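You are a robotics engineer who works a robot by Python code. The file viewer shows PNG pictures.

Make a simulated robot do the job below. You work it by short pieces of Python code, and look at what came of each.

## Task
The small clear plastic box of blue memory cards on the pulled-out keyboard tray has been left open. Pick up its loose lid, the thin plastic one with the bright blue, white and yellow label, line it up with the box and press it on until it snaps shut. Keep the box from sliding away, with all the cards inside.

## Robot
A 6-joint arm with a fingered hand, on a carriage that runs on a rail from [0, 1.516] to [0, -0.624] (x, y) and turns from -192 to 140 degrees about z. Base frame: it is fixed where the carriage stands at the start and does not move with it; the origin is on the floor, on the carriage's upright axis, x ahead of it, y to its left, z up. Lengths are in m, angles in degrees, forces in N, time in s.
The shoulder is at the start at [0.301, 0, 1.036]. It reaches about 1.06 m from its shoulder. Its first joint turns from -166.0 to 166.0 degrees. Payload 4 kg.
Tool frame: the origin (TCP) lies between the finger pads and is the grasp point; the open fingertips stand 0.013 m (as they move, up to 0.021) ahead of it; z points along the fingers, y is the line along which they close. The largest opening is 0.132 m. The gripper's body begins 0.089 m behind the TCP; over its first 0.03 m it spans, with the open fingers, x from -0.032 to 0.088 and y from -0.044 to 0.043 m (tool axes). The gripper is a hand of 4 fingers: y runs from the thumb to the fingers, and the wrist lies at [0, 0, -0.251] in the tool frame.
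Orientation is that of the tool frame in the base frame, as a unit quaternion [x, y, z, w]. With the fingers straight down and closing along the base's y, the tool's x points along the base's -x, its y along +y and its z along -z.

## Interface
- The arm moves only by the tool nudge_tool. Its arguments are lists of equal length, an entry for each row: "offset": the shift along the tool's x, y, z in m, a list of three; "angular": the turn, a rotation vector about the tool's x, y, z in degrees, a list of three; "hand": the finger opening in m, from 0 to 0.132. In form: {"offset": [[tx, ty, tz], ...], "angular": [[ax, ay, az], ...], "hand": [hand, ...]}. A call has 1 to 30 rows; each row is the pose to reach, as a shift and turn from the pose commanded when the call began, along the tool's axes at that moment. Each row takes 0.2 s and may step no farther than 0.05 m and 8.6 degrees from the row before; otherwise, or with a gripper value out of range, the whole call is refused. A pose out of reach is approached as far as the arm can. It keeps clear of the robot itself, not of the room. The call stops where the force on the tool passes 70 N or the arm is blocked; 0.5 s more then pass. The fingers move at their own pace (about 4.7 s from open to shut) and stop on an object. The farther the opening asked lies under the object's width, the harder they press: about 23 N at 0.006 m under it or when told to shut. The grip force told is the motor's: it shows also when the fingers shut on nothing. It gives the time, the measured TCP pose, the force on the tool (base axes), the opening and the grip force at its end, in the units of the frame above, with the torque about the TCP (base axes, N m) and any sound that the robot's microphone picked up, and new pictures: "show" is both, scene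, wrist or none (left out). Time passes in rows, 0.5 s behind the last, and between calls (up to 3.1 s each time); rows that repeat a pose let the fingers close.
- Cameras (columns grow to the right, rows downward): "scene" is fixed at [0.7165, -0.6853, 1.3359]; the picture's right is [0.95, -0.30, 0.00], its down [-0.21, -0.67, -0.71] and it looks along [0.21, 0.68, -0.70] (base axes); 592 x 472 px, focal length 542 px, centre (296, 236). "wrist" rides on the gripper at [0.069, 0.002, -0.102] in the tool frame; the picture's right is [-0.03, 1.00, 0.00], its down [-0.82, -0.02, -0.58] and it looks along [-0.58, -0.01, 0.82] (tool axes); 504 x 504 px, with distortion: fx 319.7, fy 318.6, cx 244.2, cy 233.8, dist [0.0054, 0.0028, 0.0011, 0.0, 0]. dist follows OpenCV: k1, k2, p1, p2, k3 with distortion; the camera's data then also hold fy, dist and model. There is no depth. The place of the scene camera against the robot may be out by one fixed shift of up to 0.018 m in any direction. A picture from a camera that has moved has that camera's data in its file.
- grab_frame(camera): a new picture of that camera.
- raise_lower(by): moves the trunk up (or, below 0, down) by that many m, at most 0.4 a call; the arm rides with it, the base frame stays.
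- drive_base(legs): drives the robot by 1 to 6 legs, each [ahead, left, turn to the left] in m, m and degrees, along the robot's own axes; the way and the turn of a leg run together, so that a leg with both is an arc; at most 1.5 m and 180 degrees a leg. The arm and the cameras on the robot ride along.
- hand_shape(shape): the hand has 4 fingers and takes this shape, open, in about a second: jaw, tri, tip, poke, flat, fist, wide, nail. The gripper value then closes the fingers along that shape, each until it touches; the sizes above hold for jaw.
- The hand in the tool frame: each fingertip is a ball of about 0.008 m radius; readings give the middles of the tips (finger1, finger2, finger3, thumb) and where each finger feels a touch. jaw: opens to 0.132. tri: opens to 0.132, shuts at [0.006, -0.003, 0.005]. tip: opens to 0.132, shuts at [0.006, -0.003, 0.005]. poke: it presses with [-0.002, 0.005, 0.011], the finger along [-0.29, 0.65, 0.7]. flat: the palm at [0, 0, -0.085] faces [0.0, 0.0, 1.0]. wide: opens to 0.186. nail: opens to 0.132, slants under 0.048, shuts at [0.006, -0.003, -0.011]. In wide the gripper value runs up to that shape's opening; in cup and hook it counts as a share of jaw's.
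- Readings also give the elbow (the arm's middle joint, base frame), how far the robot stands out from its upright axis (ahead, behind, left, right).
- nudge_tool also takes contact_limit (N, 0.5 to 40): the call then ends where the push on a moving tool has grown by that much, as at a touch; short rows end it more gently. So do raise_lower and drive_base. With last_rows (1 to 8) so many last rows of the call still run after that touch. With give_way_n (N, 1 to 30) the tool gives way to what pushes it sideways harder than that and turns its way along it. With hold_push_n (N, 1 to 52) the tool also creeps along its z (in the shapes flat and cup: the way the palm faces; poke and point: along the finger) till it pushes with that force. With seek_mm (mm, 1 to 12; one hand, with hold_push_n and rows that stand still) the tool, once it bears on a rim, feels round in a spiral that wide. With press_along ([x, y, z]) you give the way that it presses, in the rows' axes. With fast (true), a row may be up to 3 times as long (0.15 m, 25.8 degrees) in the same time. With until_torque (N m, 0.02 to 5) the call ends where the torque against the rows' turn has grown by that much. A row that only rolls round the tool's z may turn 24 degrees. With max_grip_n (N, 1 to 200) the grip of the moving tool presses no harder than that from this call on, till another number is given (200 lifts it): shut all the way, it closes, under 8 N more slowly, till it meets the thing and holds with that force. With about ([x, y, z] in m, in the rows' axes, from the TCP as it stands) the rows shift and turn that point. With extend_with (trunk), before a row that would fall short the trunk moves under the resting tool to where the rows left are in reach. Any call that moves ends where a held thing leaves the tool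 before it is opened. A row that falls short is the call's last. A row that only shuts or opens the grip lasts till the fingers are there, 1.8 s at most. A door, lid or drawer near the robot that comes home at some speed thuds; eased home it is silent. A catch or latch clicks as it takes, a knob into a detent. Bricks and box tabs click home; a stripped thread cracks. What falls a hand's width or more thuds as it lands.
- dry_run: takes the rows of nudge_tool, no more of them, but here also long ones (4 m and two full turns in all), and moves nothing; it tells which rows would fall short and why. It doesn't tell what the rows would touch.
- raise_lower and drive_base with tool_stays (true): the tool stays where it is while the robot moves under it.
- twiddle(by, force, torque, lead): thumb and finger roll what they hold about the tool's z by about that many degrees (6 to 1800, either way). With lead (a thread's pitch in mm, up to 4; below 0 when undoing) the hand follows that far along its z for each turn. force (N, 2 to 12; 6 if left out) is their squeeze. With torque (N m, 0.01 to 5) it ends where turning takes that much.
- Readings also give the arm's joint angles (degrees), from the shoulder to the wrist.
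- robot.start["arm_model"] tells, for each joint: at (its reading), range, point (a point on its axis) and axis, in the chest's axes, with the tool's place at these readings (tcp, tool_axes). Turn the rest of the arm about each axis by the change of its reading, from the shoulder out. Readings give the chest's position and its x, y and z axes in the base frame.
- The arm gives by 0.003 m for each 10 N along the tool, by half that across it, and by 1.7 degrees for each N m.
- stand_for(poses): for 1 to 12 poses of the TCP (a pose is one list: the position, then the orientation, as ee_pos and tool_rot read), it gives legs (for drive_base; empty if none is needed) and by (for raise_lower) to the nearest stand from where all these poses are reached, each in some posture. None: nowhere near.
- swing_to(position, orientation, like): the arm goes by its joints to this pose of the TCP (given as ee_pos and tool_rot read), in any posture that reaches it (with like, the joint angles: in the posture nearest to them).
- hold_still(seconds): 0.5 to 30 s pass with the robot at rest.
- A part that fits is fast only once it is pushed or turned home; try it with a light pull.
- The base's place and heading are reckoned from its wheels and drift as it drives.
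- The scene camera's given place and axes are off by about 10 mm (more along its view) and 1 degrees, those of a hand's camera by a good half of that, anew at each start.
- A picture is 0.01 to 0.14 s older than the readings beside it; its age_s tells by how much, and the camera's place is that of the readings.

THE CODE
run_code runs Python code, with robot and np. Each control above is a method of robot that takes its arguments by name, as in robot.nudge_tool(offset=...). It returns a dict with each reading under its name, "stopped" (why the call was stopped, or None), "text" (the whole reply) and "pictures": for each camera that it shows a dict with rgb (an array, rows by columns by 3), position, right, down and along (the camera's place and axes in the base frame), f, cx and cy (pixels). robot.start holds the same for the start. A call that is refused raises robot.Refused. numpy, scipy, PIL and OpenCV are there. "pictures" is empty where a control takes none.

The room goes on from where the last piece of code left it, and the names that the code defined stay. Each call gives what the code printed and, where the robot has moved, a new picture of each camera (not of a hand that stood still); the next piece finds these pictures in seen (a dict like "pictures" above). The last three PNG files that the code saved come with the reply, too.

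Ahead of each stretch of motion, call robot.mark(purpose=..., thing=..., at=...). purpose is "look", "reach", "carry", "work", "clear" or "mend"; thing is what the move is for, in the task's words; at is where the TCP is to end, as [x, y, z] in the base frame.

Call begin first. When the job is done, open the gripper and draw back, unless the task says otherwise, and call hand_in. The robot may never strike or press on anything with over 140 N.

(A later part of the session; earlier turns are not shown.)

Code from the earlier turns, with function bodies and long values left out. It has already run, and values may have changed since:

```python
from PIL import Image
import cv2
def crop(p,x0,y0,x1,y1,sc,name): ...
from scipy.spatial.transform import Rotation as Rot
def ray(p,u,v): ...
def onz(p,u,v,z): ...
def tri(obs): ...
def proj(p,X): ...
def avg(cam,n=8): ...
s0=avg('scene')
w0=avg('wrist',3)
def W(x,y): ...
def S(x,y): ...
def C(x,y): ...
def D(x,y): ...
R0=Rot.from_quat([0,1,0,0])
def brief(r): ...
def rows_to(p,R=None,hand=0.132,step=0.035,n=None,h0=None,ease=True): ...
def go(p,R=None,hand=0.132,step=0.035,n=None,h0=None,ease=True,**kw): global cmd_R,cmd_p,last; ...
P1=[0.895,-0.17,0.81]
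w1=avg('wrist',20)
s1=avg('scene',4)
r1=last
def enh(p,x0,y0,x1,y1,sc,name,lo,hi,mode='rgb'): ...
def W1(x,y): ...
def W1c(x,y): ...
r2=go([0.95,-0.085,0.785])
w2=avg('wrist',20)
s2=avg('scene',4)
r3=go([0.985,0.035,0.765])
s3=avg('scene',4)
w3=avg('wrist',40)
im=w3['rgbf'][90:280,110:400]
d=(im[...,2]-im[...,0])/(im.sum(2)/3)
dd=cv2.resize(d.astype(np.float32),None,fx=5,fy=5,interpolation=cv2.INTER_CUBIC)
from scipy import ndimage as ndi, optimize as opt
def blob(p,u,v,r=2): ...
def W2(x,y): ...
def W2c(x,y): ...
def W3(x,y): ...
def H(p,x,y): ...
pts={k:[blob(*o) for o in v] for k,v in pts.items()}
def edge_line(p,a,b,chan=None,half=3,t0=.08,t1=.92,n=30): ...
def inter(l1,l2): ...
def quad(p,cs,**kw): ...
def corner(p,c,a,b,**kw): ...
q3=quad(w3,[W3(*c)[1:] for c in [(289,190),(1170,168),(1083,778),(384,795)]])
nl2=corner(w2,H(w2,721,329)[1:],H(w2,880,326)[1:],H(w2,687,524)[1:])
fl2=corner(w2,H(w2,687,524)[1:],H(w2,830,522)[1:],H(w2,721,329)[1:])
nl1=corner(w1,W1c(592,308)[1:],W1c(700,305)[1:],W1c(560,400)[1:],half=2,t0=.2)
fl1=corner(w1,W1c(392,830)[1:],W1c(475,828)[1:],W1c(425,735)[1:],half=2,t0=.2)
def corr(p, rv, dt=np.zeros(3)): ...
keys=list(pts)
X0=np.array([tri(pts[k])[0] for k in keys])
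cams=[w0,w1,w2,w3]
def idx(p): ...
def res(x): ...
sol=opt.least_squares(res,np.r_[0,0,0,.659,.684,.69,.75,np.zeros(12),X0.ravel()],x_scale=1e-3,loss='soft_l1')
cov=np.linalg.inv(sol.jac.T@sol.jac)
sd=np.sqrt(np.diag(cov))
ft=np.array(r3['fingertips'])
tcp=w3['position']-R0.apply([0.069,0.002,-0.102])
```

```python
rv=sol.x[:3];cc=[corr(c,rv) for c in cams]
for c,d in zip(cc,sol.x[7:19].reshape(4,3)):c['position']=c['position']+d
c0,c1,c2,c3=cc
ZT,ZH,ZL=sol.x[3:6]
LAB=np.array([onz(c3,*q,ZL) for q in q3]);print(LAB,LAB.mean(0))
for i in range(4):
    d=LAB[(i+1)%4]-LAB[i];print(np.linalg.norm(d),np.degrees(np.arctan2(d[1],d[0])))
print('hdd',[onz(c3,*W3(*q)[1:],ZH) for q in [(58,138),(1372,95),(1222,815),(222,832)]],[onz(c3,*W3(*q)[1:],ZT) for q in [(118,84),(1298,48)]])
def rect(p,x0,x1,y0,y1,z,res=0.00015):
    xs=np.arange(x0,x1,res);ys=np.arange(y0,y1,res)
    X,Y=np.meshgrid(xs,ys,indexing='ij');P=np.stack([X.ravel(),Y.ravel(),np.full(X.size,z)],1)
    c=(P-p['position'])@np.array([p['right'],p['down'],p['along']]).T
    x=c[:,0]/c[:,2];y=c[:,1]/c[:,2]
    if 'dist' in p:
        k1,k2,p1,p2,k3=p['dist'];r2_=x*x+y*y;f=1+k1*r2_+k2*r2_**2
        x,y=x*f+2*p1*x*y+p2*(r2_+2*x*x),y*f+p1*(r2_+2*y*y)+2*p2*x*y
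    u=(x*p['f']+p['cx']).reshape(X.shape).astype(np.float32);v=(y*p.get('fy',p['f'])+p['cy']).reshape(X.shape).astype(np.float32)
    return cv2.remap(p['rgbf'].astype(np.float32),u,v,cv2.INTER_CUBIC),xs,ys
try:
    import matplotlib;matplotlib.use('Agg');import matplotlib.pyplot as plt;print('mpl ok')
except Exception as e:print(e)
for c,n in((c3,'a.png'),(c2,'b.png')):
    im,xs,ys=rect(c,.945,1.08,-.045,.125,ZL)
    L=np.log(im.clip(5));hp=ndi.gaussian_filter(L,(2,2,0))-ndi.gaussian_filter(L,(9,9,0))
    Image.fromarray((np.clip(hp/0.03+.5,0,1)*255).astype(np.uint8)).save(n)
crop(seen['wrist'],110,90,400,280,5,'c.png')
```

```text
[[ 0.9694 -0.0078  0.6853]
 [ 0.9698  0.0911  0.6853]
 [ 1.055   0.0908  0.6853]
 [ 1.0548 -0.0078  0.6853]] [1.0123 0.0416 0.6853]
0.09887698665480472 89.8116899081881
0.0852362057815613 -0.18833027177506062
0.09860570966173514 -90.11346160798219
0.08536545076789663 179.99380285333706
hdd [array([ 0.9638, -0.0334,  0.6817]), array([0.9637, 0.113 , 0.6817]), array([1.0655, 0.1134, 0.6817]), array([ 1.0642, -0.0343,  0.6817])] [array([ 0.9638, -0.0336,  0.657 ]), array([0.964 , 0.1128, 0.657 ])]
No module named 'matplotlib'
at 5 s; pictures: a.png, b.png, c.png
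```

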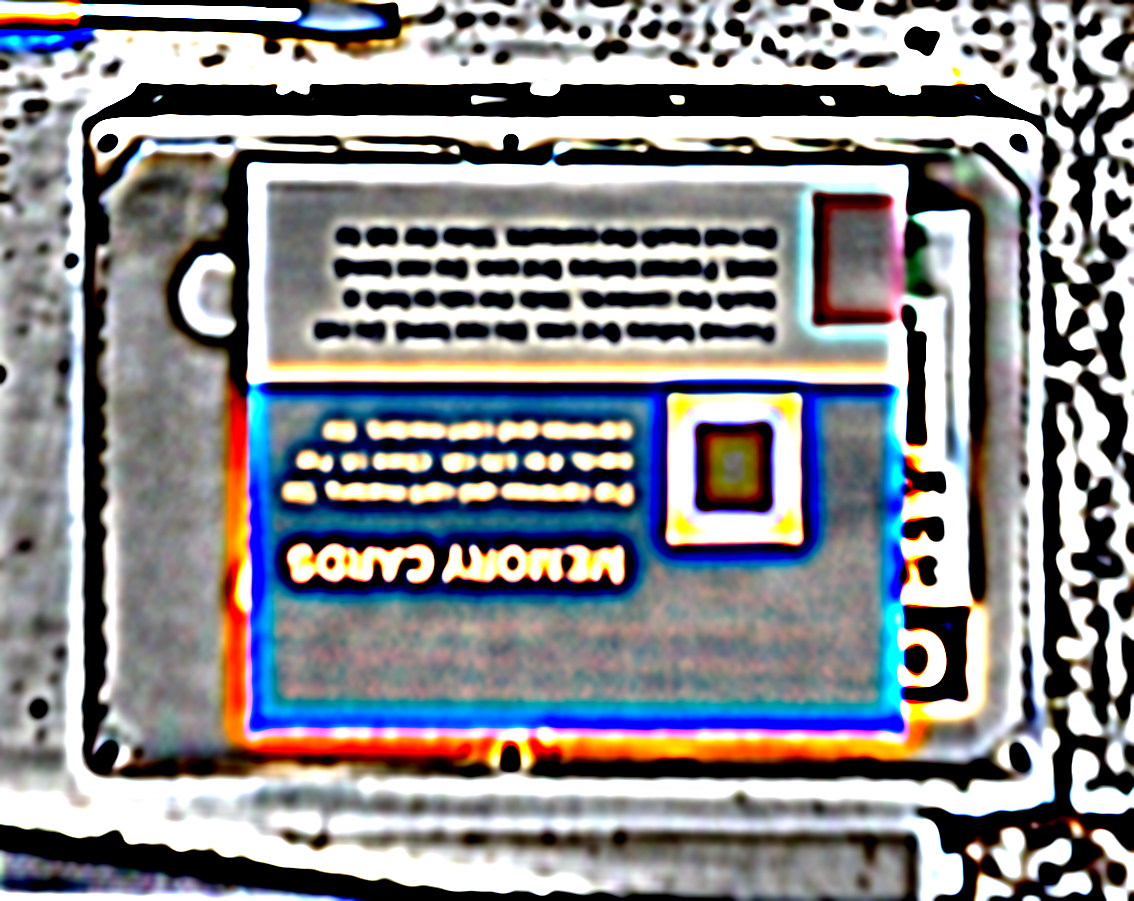

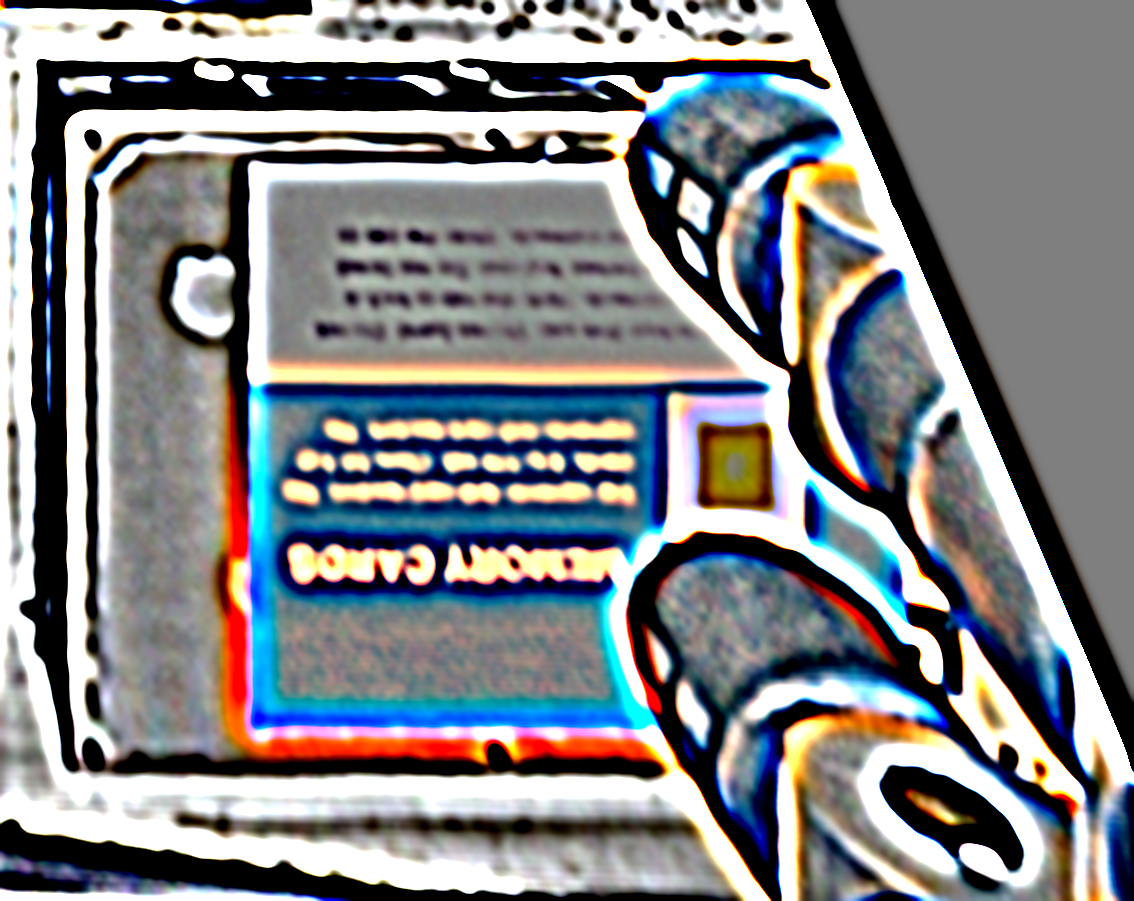

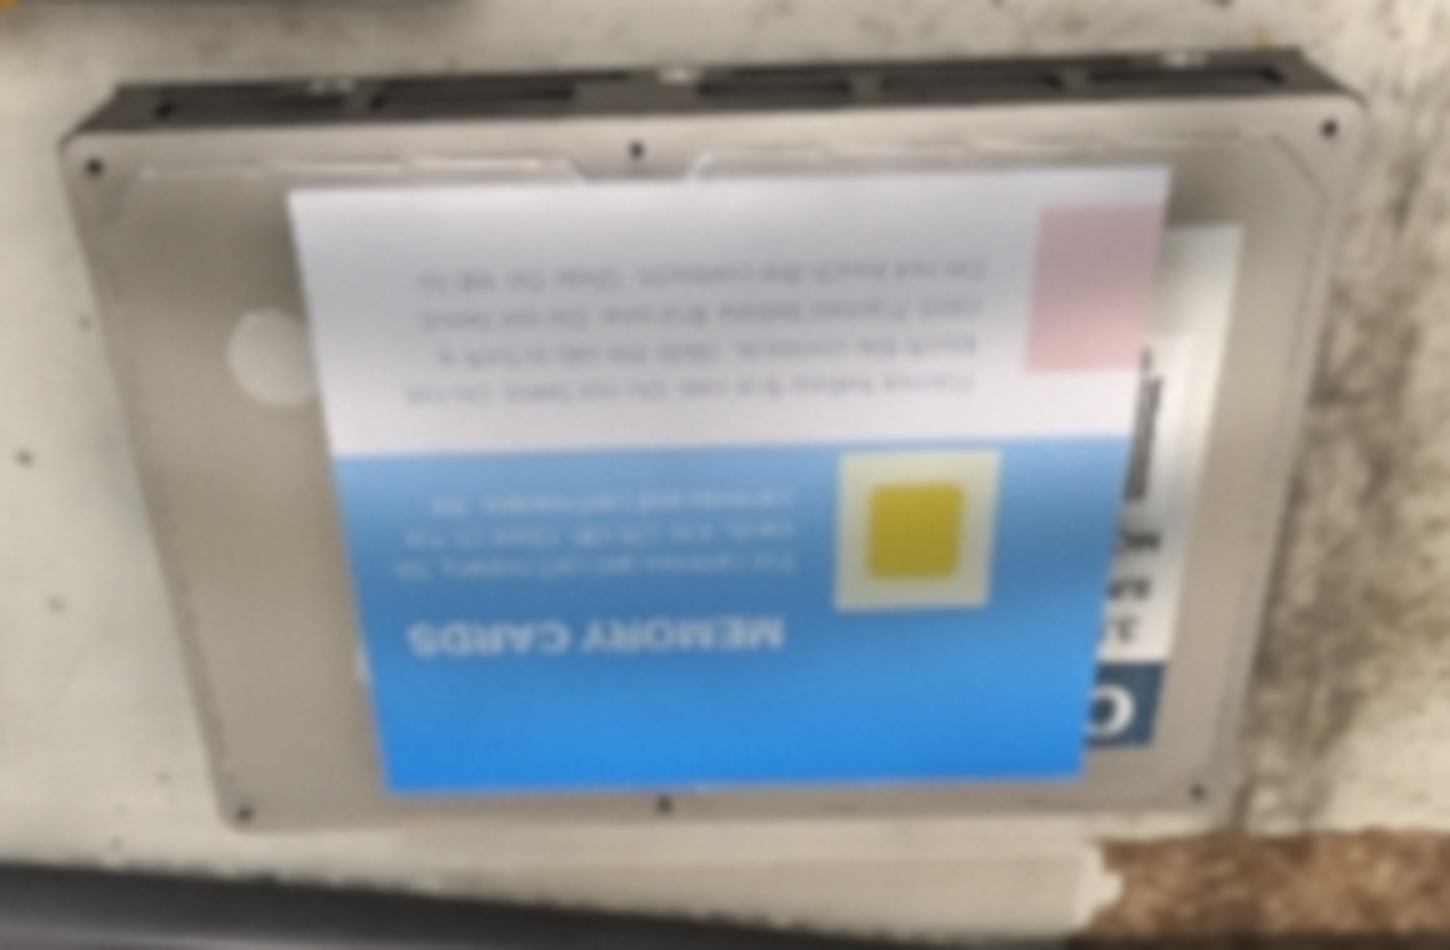

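```python
from PIL import ImageDraw
def plot(curves,name,W_=1400,Hh=260,tick=0.002):
    img=Image.new('RGB',(W_,Hh*len(curves)),'white');D_=ImageDraw.Draw(img)
    for k,(title,x,ys_) in enumerate(curves):
        x=np.array(x);y0=k*Hh
        for t in np.arange(np.ceil(x[0]/tick)*tick,x[-1],tick):
            px=(t-x[0])/(x[-1]-x[0])*W_;D_.line([(px,y0),(px,y0+Hh)],fill=(220,220,220));D_.text((px+1,y0+Hh-12),'%.0f'%(t*1000),fill='black')
        for y,col in zip(ys_,['black','blue','red']):
            y=np.array(y);yy=y0+Hh-20-(y-y.min())/(np.ptp(y)+1e-9)*(Hh-40)
            D_.line(list(zip((x-x[0])/(x[-1]-x[0])*W_,yy)),fill=col,width=2)
        D_.text((5,y0+3),title+' '+' '.join('[%.3f %.3f]'%(min(y),max(y)) for y in ys_),fill='red');D_.line([(0,y0),(W_,y0)],fill='black')
    img.save(name)
def prof(c,x0,x1,y0,y1,z,axis):
    im,xs,ys=rect(c,x0,x1,y0,y1,z,0.0001)
    m=np.median(im,axis=0 if axis=='y' else 1)
    return (ys if axis=='y' else xs),[m.mean(1),(m[:,2]-m[:,0])/m.mean(1)]
z=0.672
plot([('c1 left',*prof(c1,.99,1.05,-.195,-.174,z,'y')),('c2 left',*prof(c2,.99,1.05,-.195,-.170,z,'y')),('c1 right',*prof(c1,.99,1.05,-.086,-.065,z,'y')),('c2 right',*prof(c2,.99,1.05,-.081,-.065,z,'y')),('c3 right',*prof(c3,1.0,1.06,-.074,-.055,z,'y'))],'a.png',Hh=220)
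plot([('c1 near',*prof(c1,.955,.974,-.17,-.09,z,'x')),('c2 near',*prof(c2,.958,.976,-.17,-.09,z,'x')),('c1 far',*prof(c1,1.05,1.075,-.12,-.09,z,'x')),('c2 far',*prof(c2,1.05,1.073,-.12,-.085,z,'x'))],'b.png')
plot([('lid c3 right',*prof(c3,.98,.988,.092,.0995,ZL,'y')),('lid c3 right',*prof(c3,.995,1.01,.0945,.0995,ZL,'y')),('lid c3 left',*prof(c3,1.0,1.028,-.025,-.0095,ZL,'y')),('lid c2 left',*prof(c2,1.0,1.028,-.025,-.010,ZL,'y')),('lid c3 left sticker',*prof(c3,.987,.991,-.018,-.0095,ZL,'y'))],'c.png',Hh=200,tick=.001)
```

```text
at 5 s; pictures: a.png, b.png, c.png
```

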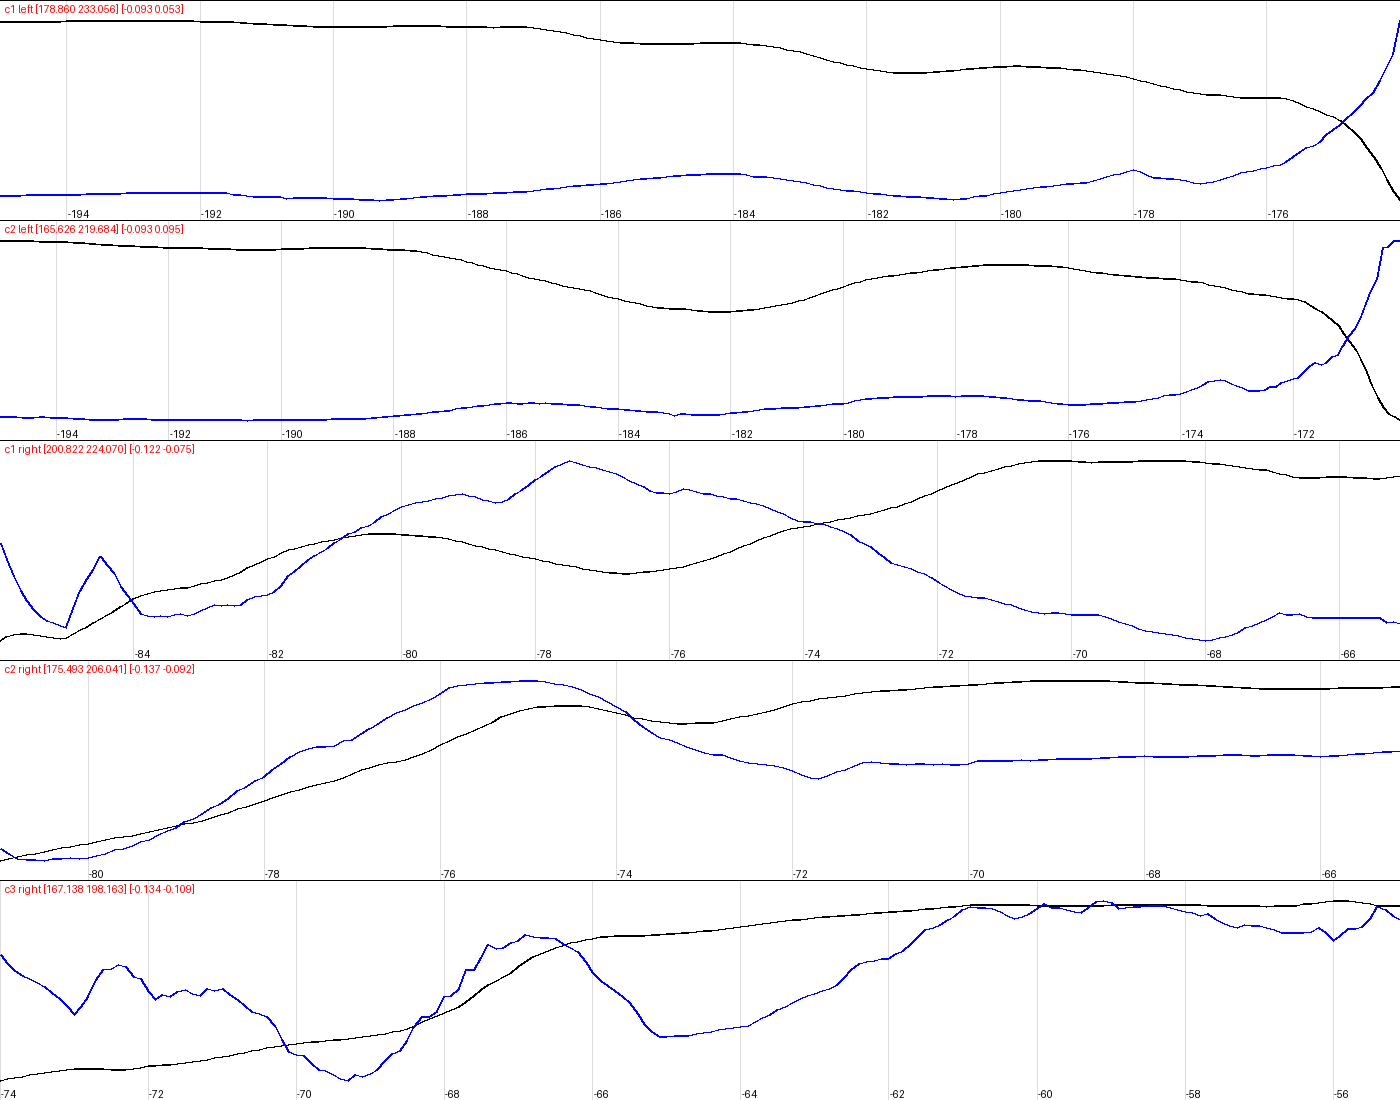

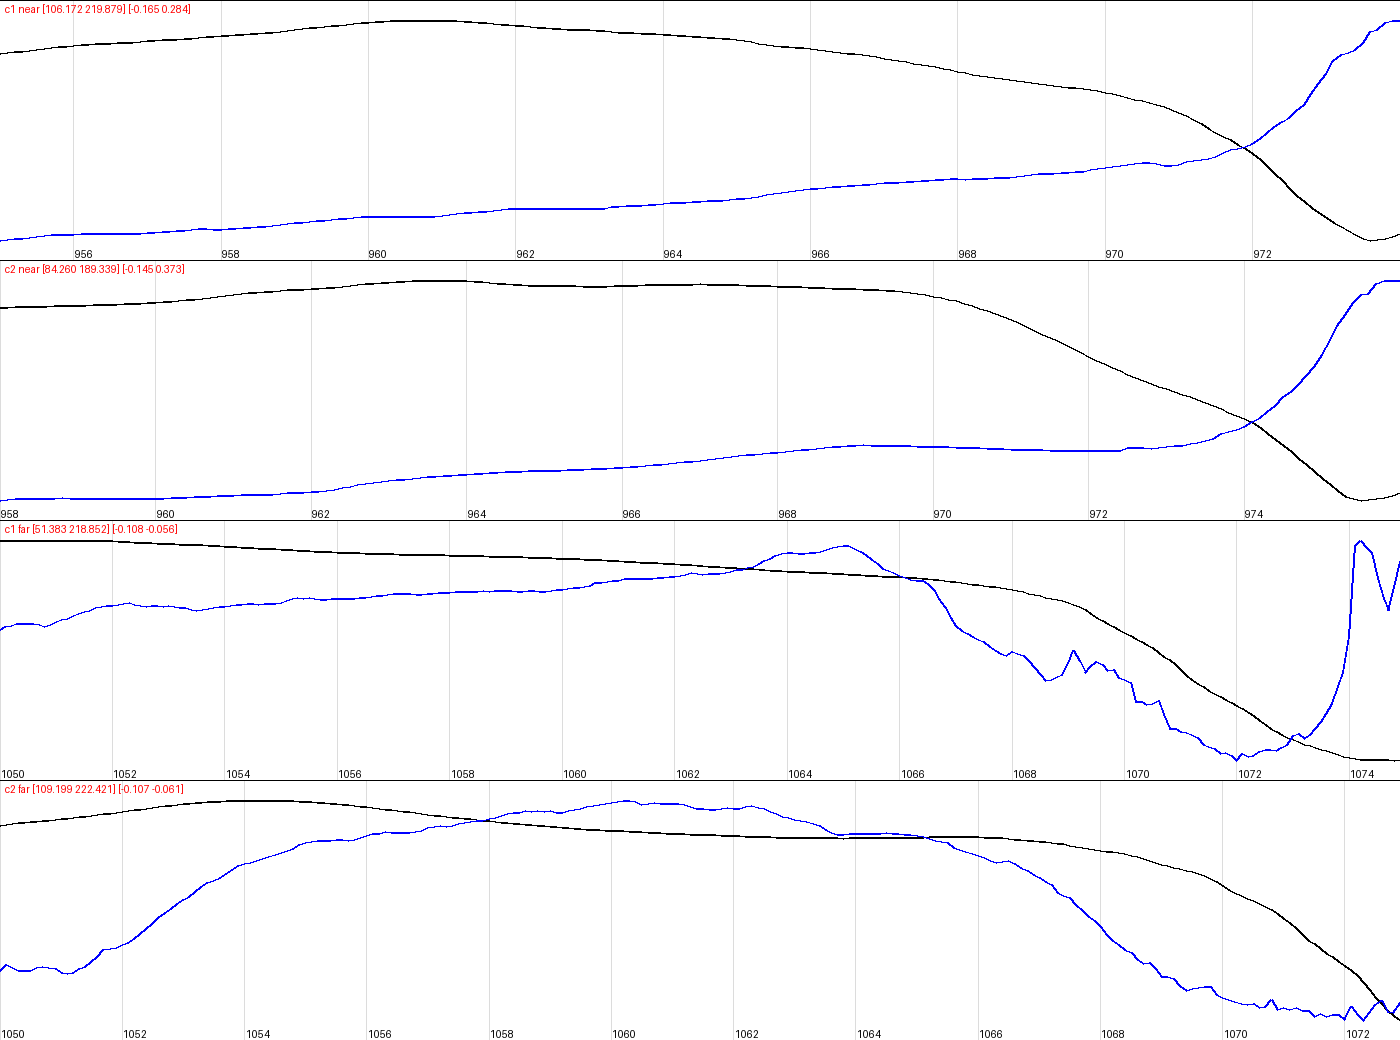

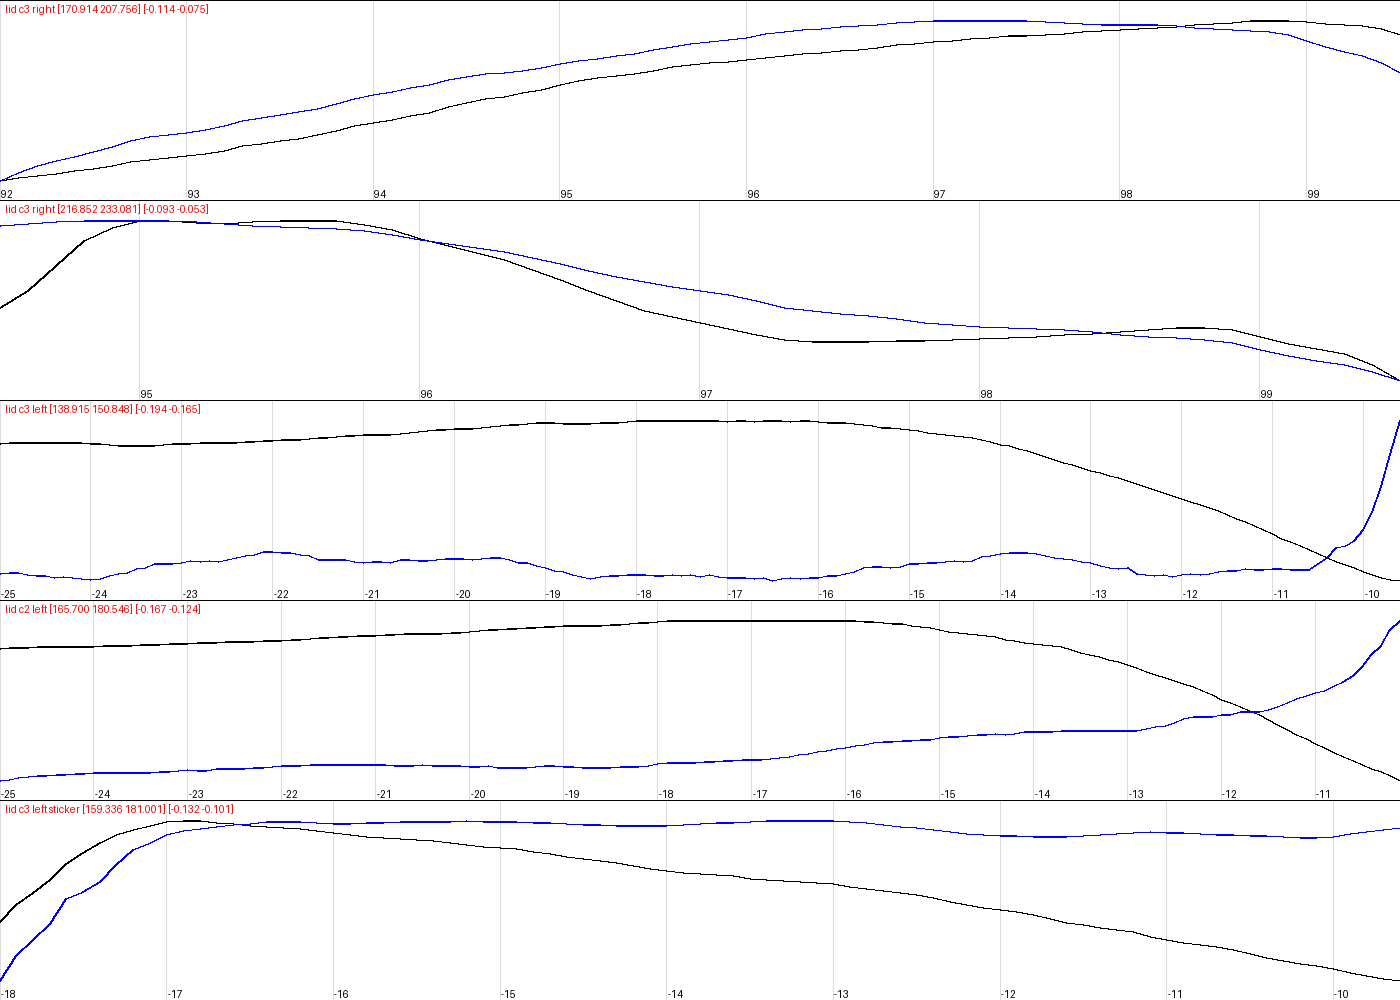

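```python
XP=dict(zip(keys,sol.x[19:].reshape(-1,3)))
# card label quads
cq2=[[(237,245),(388,229),(428,363),(287,383)],[(512,230),(663,231),(676,366),(527,366)],[(790,216),(939,233),(921,367),(776,350)],
     [(309,533),(444,513),(482,630),(352,645)],[(554,517),(696,514),(710,633),(574,635)],[(804,505),(947,516),(934,633),(796,621)]]
CARD=[];CS=[]
for q in cq2:
    a=quad(w2,[W2(*c)[1:] for c in q],half=1.5,t0=.2,t1=.8,n=12)
    g=[proj(c1,onz(c2,*c,0.661))[0] for c in a]
    b=quad(w1,g,half=1.3,t0=.2,t1=.8,n=12)
    P=np.array([tri([(c2,*u),(c1,*v)])[0] for u,v in zip(a,b)]);CARD.append(P);print(P.mean(0))
CARD=np.array(CARD)
def Bc(x,y):return (325+x/12-.5,240+y/12-.5)
sc=[Bc(295,330),Bc(375,500),Bc(465,680),Bc(573,270),Bc(663,440),Bc(758,615)]
order=[2,1,0,5,4,3]
qs=quad(s0,[D(*c)[1:] for c in [(350,625),(172,252),(635,177),(840,530)]],half=1.2)
obs=[(CARD[i].mean(0),np.array(u)) for i,u in zip(order,sc)]+[(P,q) for P,q in zip(LAB,qs)]
obs+=[(XP['tA'],np.array(blob(*S(229,149))[1:])),(XP['tB'],np.array(blob(*S(264,160))[1:])),(XP['dspeck'],np.array(blob(*S(617,105))[1:])),(XP['dorange'],np.array(blob(s0,270+838/6-.5,160+181/6-.5)[1:]))]
def rs(x):
    c=corr(s0,x[:3],x[3:6]);return np.r_[np.concatenate([proj(c,P)[0]-u for P,u in obs])/.3,x[:3]/.02,x[3:]/.015]
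so=opt.least_squares(rs,np.zeros(6),loss='soft_l1');print(np.degrees(so.x[:3]),so.x[3:],np.round(so.fun*.3,2))
def cs_(p):return corr(p,so.x[:3],so.x[3:6])
cs0=cs_(s0)
def boxview(c,z,name,lo=-.13,hi=-.02):
    im,xs,ys=rect(c,.95,1.09,-.215,-.045,z)
    d=(im[...,2]-im[...,0])/im.mean(2)
    I=Image.fromarray((np.clip((d-lo)/(hi-lo),0,1)*255).astype(np.uint8)).convert('RGB');D_=ImageDraw.Draw(I)
    for x in np.arange(.95,1.09,.01):D_.line([(0,(x-.95)/.00015),(15,(x-.95)/.00015)],fill='red');D_.text((17,(x-.95)/.00015-5),'%.0f'%(x*1000),fill='red')
    for y in np.arange(-.21,-.045,.01):D_.line([((y+.215)/.00015,0),((y+.215)/.00015,15)],fill='red');D_.text(((y+.215)/.00015,17),'%.0f'%(y*1000),fill='red')
    I.save(name)
boxview(cs0,.672,'a.png',-.16,0);boxview(c1,.672,'b.png');boxview(c2,.672,'c.png',-.15,-.04)
```

```text
[ 0.9914 -0.1627  0.6629]
[ 0.9913 -0.1291  0.6632]
[ 0.9916 -0.0955  0.6628]
[ 1.0347 -0.1629  0.6629]
[ 1.0346 -0.1294  0.663 ]
[ 1.0349 -0.0957  0.6627]
[ 0.5311  0.3177 -1.4259] [-0.0101 -0.016  -0.0001] [-0.11  0.05  0.1   0.02  0.05  0.08  0.08  0.29 -0.02  0.04  0.03  0.15
 -0.   -0.07  0.09 -0.34 -0.09  0.61 -0.46 -0.19  0.03 -0.06  0.1   0.02
 -0.3  -0.11  0.31 -0.27  0.14  0.08 -0.37 -0.2  -0.32 -0.  ]
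at 5 s; pictures: a.png, b.png, c.png
```

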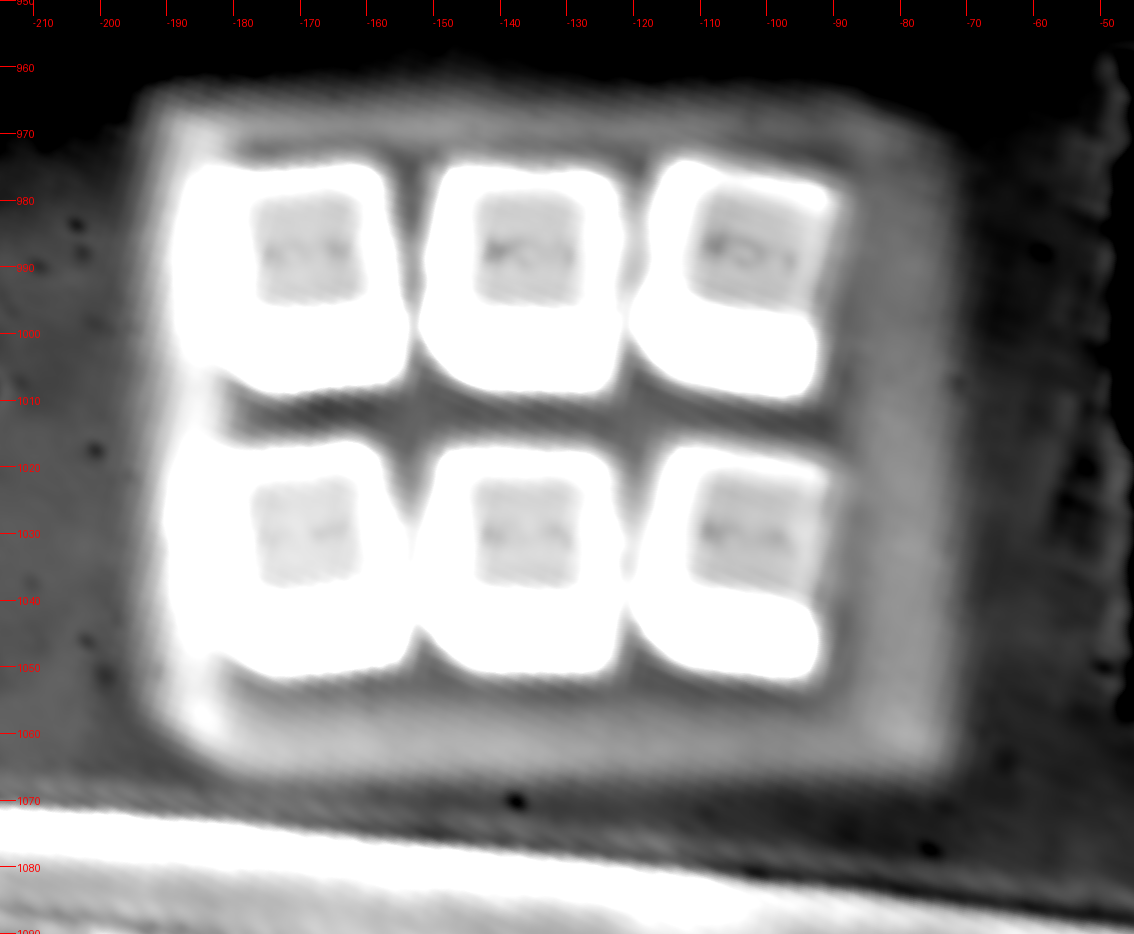

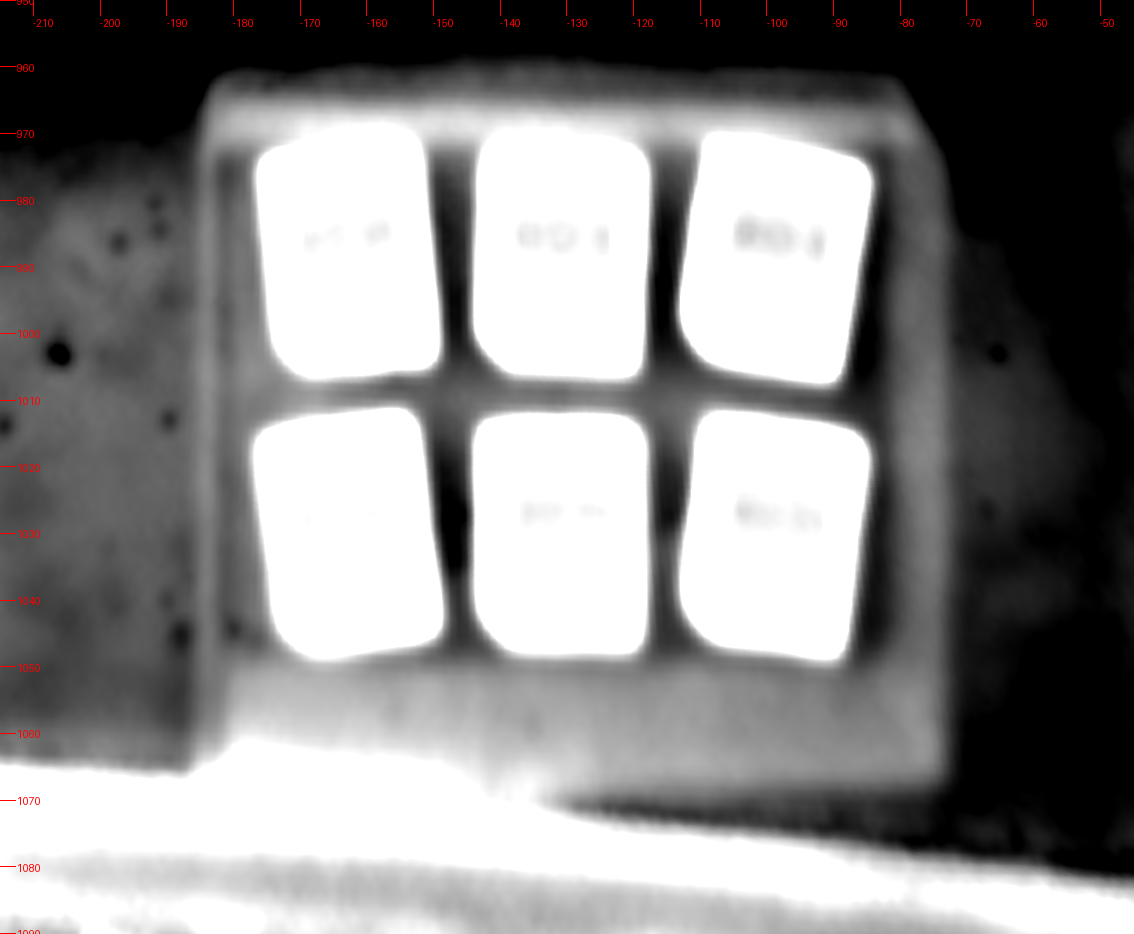

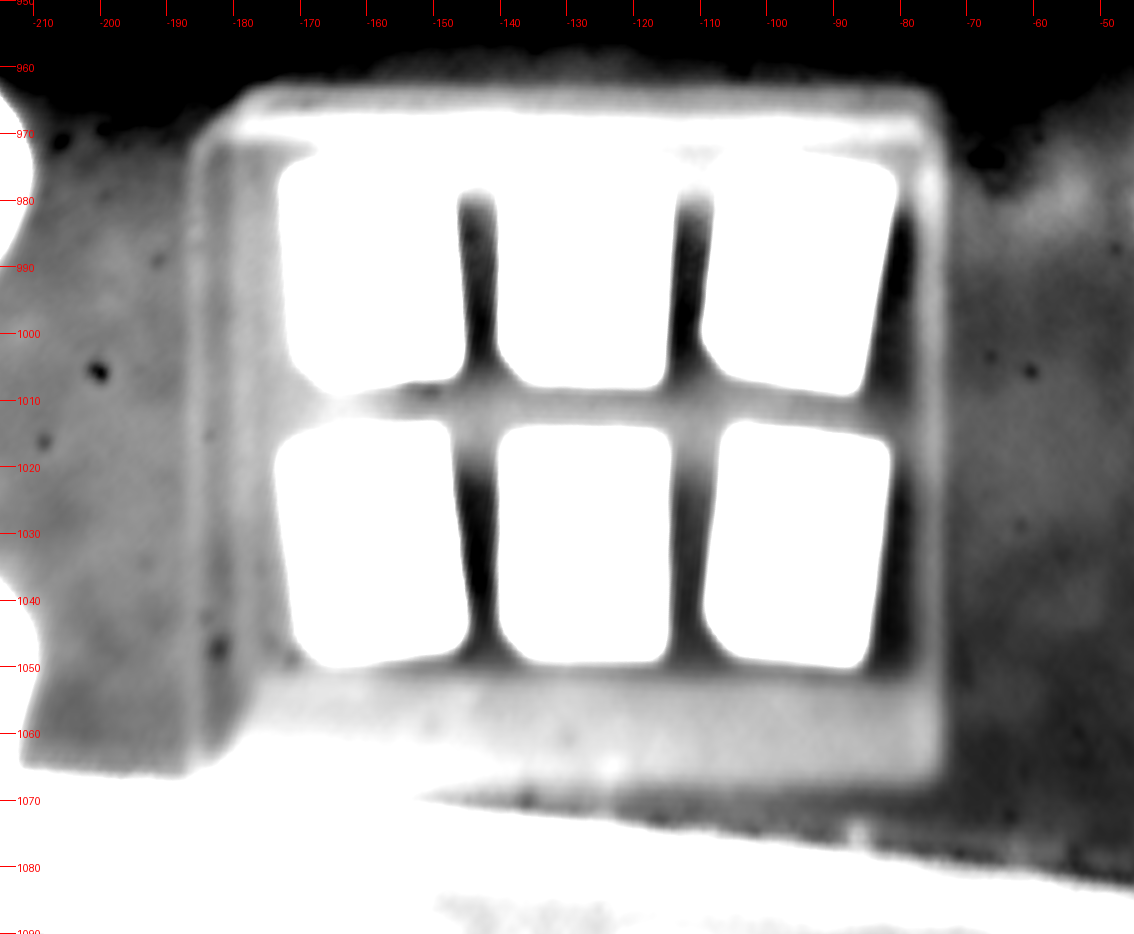

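```python
def tcp_of(c,R=R0):return c['position']-R.apply([0.0681,0.0012,-0.1021])
tiles=[]
for sp,c in((s1,c1),(s2,c2),(s3,c3)):
    t=tcp_of(c);P=t+R0.apply(ft)
    for dl,col in(((0,0,0),'red'),):
        uv=proj(cs_(sp),P);uv2=proj(cs_(sp),P-np.array([.0046,-.0053,-.0035]))
    x0,y0=int(uv[:,0].min()-15),int(uv[:,1].min()-15)
    I=Image.fromarray(sp['rgb']).crop((x0,y0,x0+95,y0+110)).resize((950,1100),Image.BICUBIC);D_=ImageDraw.Draw(I)
    for U,col in((uv,'red'),(uv2,'lime')):
        for u,Pp in zip(U,P):
            rr=.008/((Pp-cs0['position'])@cs0['along'])*541.9*10;a=(u-[x0,y0]+.5)*10
            D_.ellipse([a[0]-rr,a[1]-rr,a[0]+rr,a[1]+rr],outline=col)
    tiles.append(I)
for I,n in zip(tiles,'abc'):I.save(n+'.png')
# height of the drive's top by its round sticker
for z in np.arange(.680,.6851,.0005):
    a=rect(c2,.981,.997,-.021,-.012,z)[0].mean(2);b=rect(c3,.981,.997,-.021,-.012,z)[0].mean(2)
    ga=np.array(np.gradient(ndi.gaussian_filter(a,2)));gb=np.array(np.gradient(ndi.gaussian_filter(b,2)))
    a=rect(c2,1.005,1.04,-.005,.05,z+.003)[0].mean(2);b=rect(c3,1.005,1.04,-.005,.05,z+.003)[0].mean(2)
    ha=np.array(np.gradient(ndi.gaussian_filter(a,2)));hb=np.array(np.gradient(ndi.gaussian_filter(b,2)))
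    print(round(z,4),np.corrcoef(ga.ravel(),gb.ravel())[0,1],round(z+.003,4),np.corrcoef(ha.ravel(),hb.ravel())[0,1])
```

```text
0.68 0.06546288947349636 0.683 0.4759669132524672
0.6805 0.16267154072497342 0.6835 0.5459443889790329
0.681 0.2842264300929908 0.684 0.6378860690264743
0.6815 0.42113977437572025 0.6845 0.731410865146572
0.682 0.557708967467373 0.685 0.7998488955032124
0.6825 0.6729705820078169 0.6855 0.8207263628417187
0.683 0.7508021386904232 0.686 0.7861687409800034
0.6835 0.7817657738470808 0.6865 0.7063945821416873
0.684 0.7655789121596555 0.687 0.6057498953991998
0.6845 0.7118161562719757 0.6875 0.5112904247617388
0.685 0.6373919364280519 0.688 0.44267365182471274
at 5 s; pictures: a.png, b.png, c.png
```

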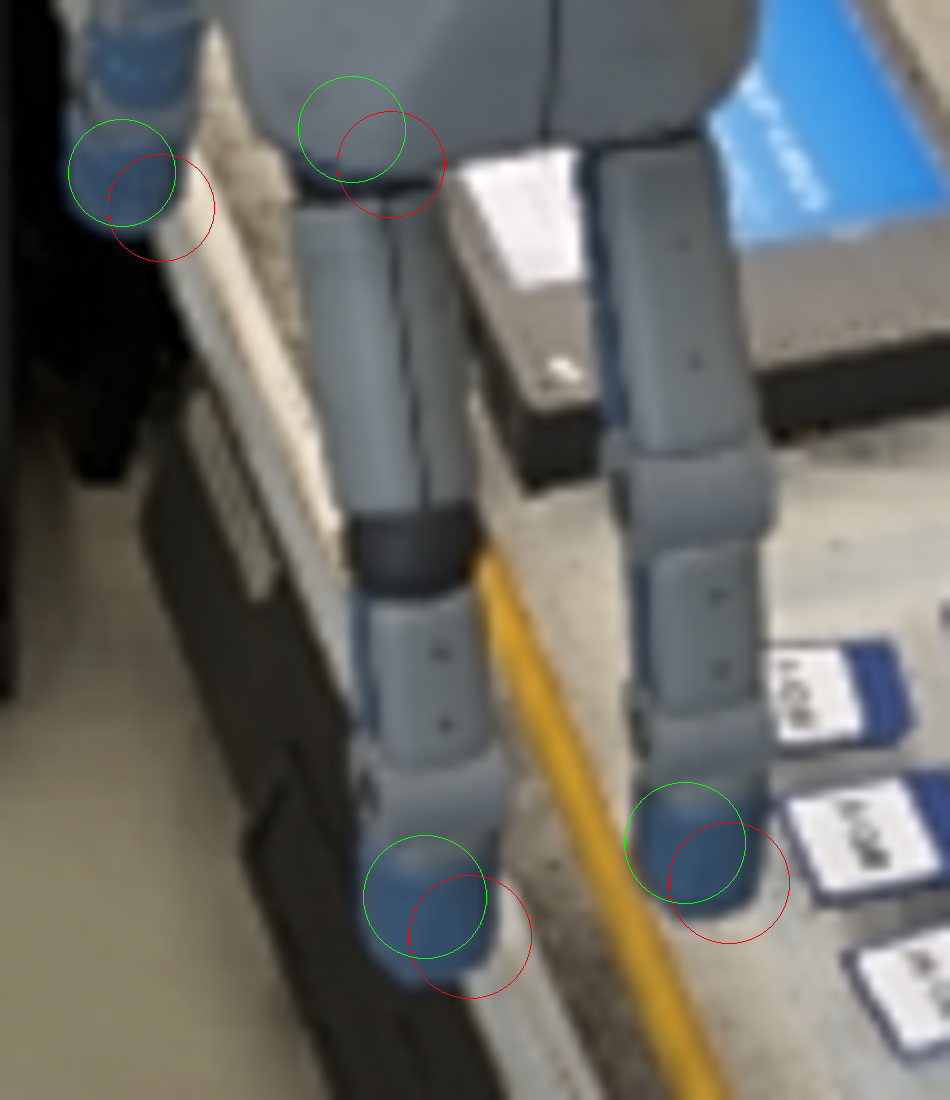

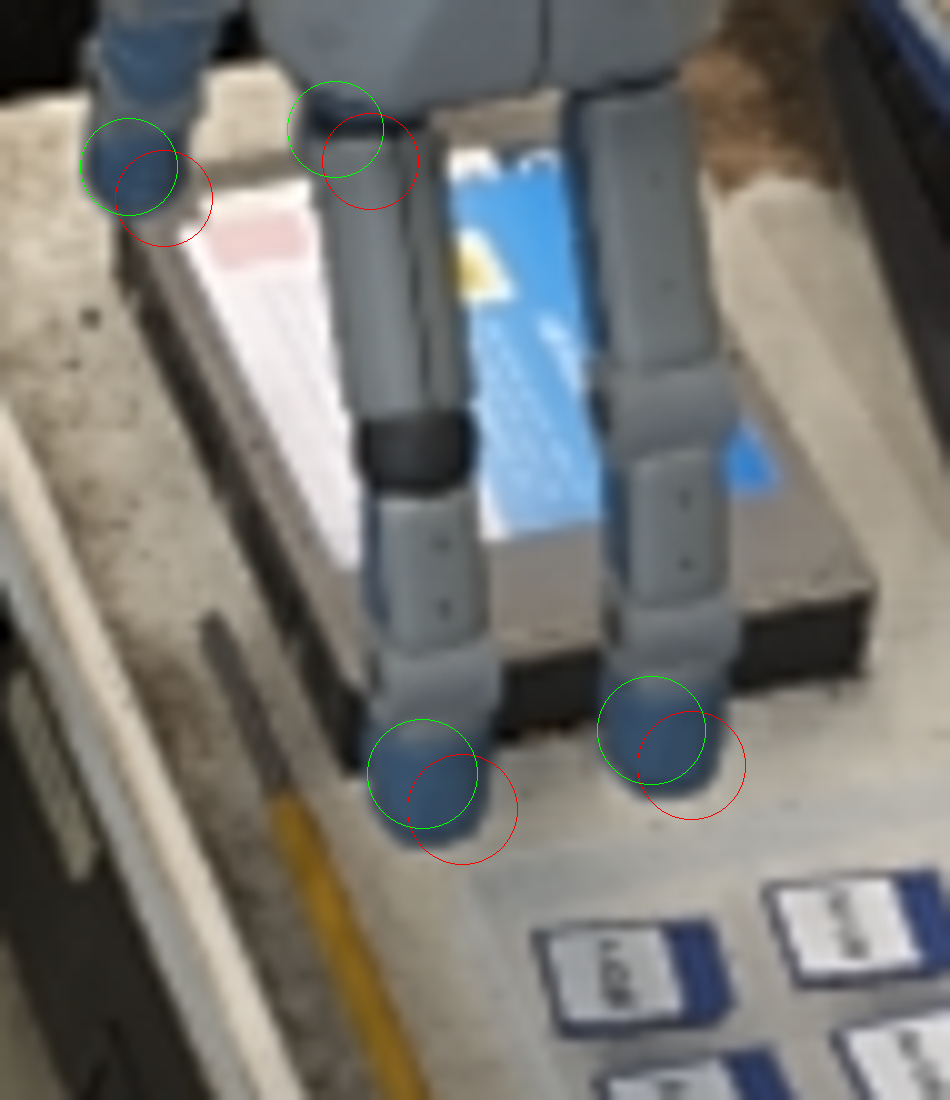

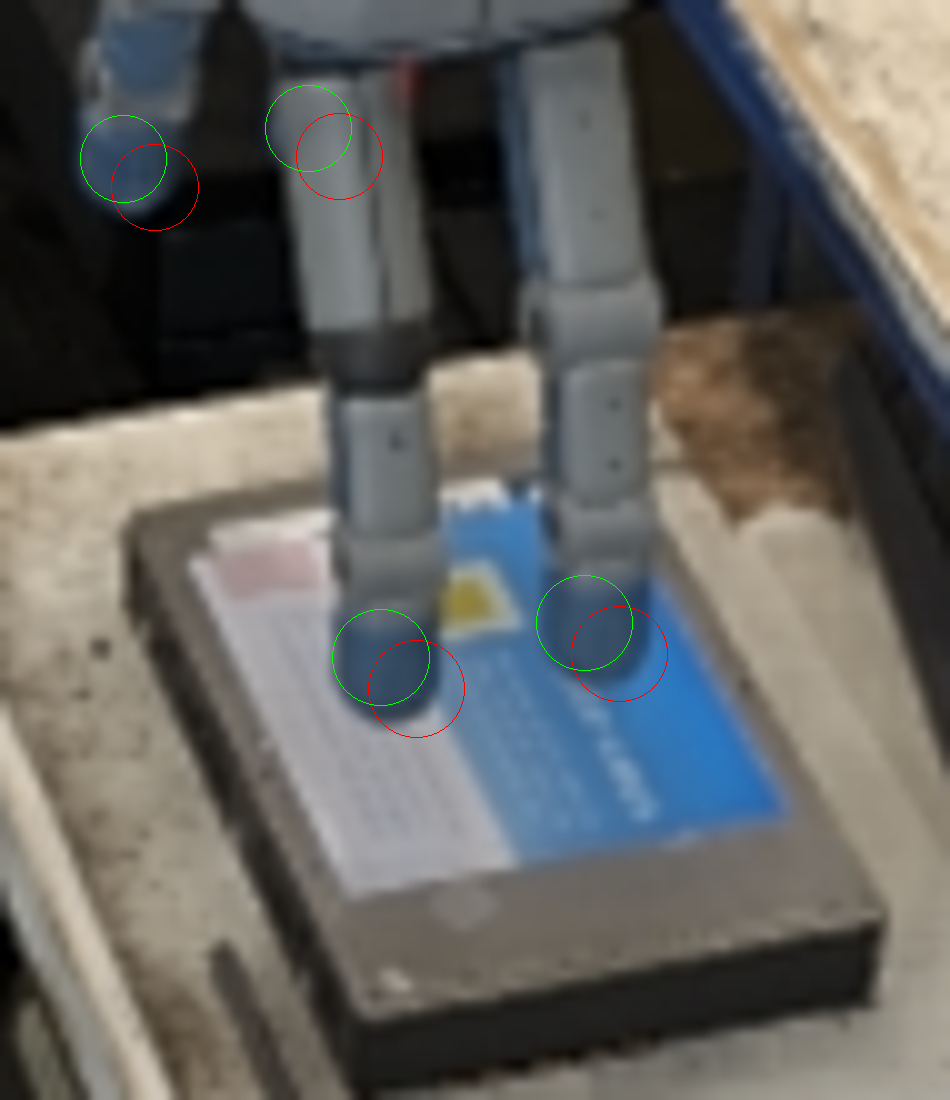

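```python
DEL=np.array([.004,-.005,-.003])
print('tray lip',onz(c3,300,22,.668),onz(c3,300,42,.668),tri([(c1,66,161),(c0,*W(333,178)[1:])]),'shaft end',tri([(c3,112,84),(c2,309,126.5)]))
robot.mark(purpose='reach',thing='lid',at=[1.0163,0.0366,0.70])
r4=go([1.0163,0.0366,0.713],hand=0.084,n=8)
w4=avg('wrist',12);s4=avg('scene',4);c4=corr(w4,rv)
crop(w4,0,0,504,504,2,'a.png');crop(s4,290,160,390,260,9,'b.png')
print(tcp_of(c4))
```

```text
tray lip [0.9226 0.0658 0.668 ] [0.9315 0.0665 0.668 ] (array([ 0.9258, -0.32  ,  0.6619]), [np.float64(0.002451081239286122), np.float64(0.0024510812392859608)]) shaft end (array([ 0.9493, -0.0403,  0.6648]), [np.float64(7.79277152996068e-05), np.float64(7.792771529983564e-05)])
clock: 6.8
ee_pos: [1.0168, 0.0372, 0.7134]
tool_rot: [0.0, 1.0, 0.0, -0.001]
ft_force: [0.8, -0.2, 0.3]
ft_torque: [-0.01, 0.01, 0.01]
width: 0.0832
grasp_force: 0.0
shape: jaw
fingertips: [[0.0179, 0.0481, 0.0061], [-0.018, 0.049, 0.0061], [-0.0177, -0.0483, 0.0066], [0.0181, -0.0499, 0.0056]]
joint angles: [-2.9, 65.6, 0.0, 64.2, 0.0, 50.3, -87.1]
elbow: [0.7054, 0.018, 1.1744]
joints allow a turn about the tool's z of: [260.0, -80.0]
trunk travel left (down, up): [-0.351, 0.278]
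robot x, y, heading: [0.0002, 0.0025, -0.1]
stands out: [1.067, 0.3, 1.746, 0.854]
chest position: [0.3002, -0.0006, 1.0353]
chest axes: [[1.0, 0.0, -0.0001], [0.0, 1.0, 0.0], [0.0001, 0.0, 1.0]]
noise 3.6187680079408606
noise 1.0946866560899093
[1.0166 0.0374 0.7131]
at 7 s; pictures: scene, wrist, a.png, b.png
```

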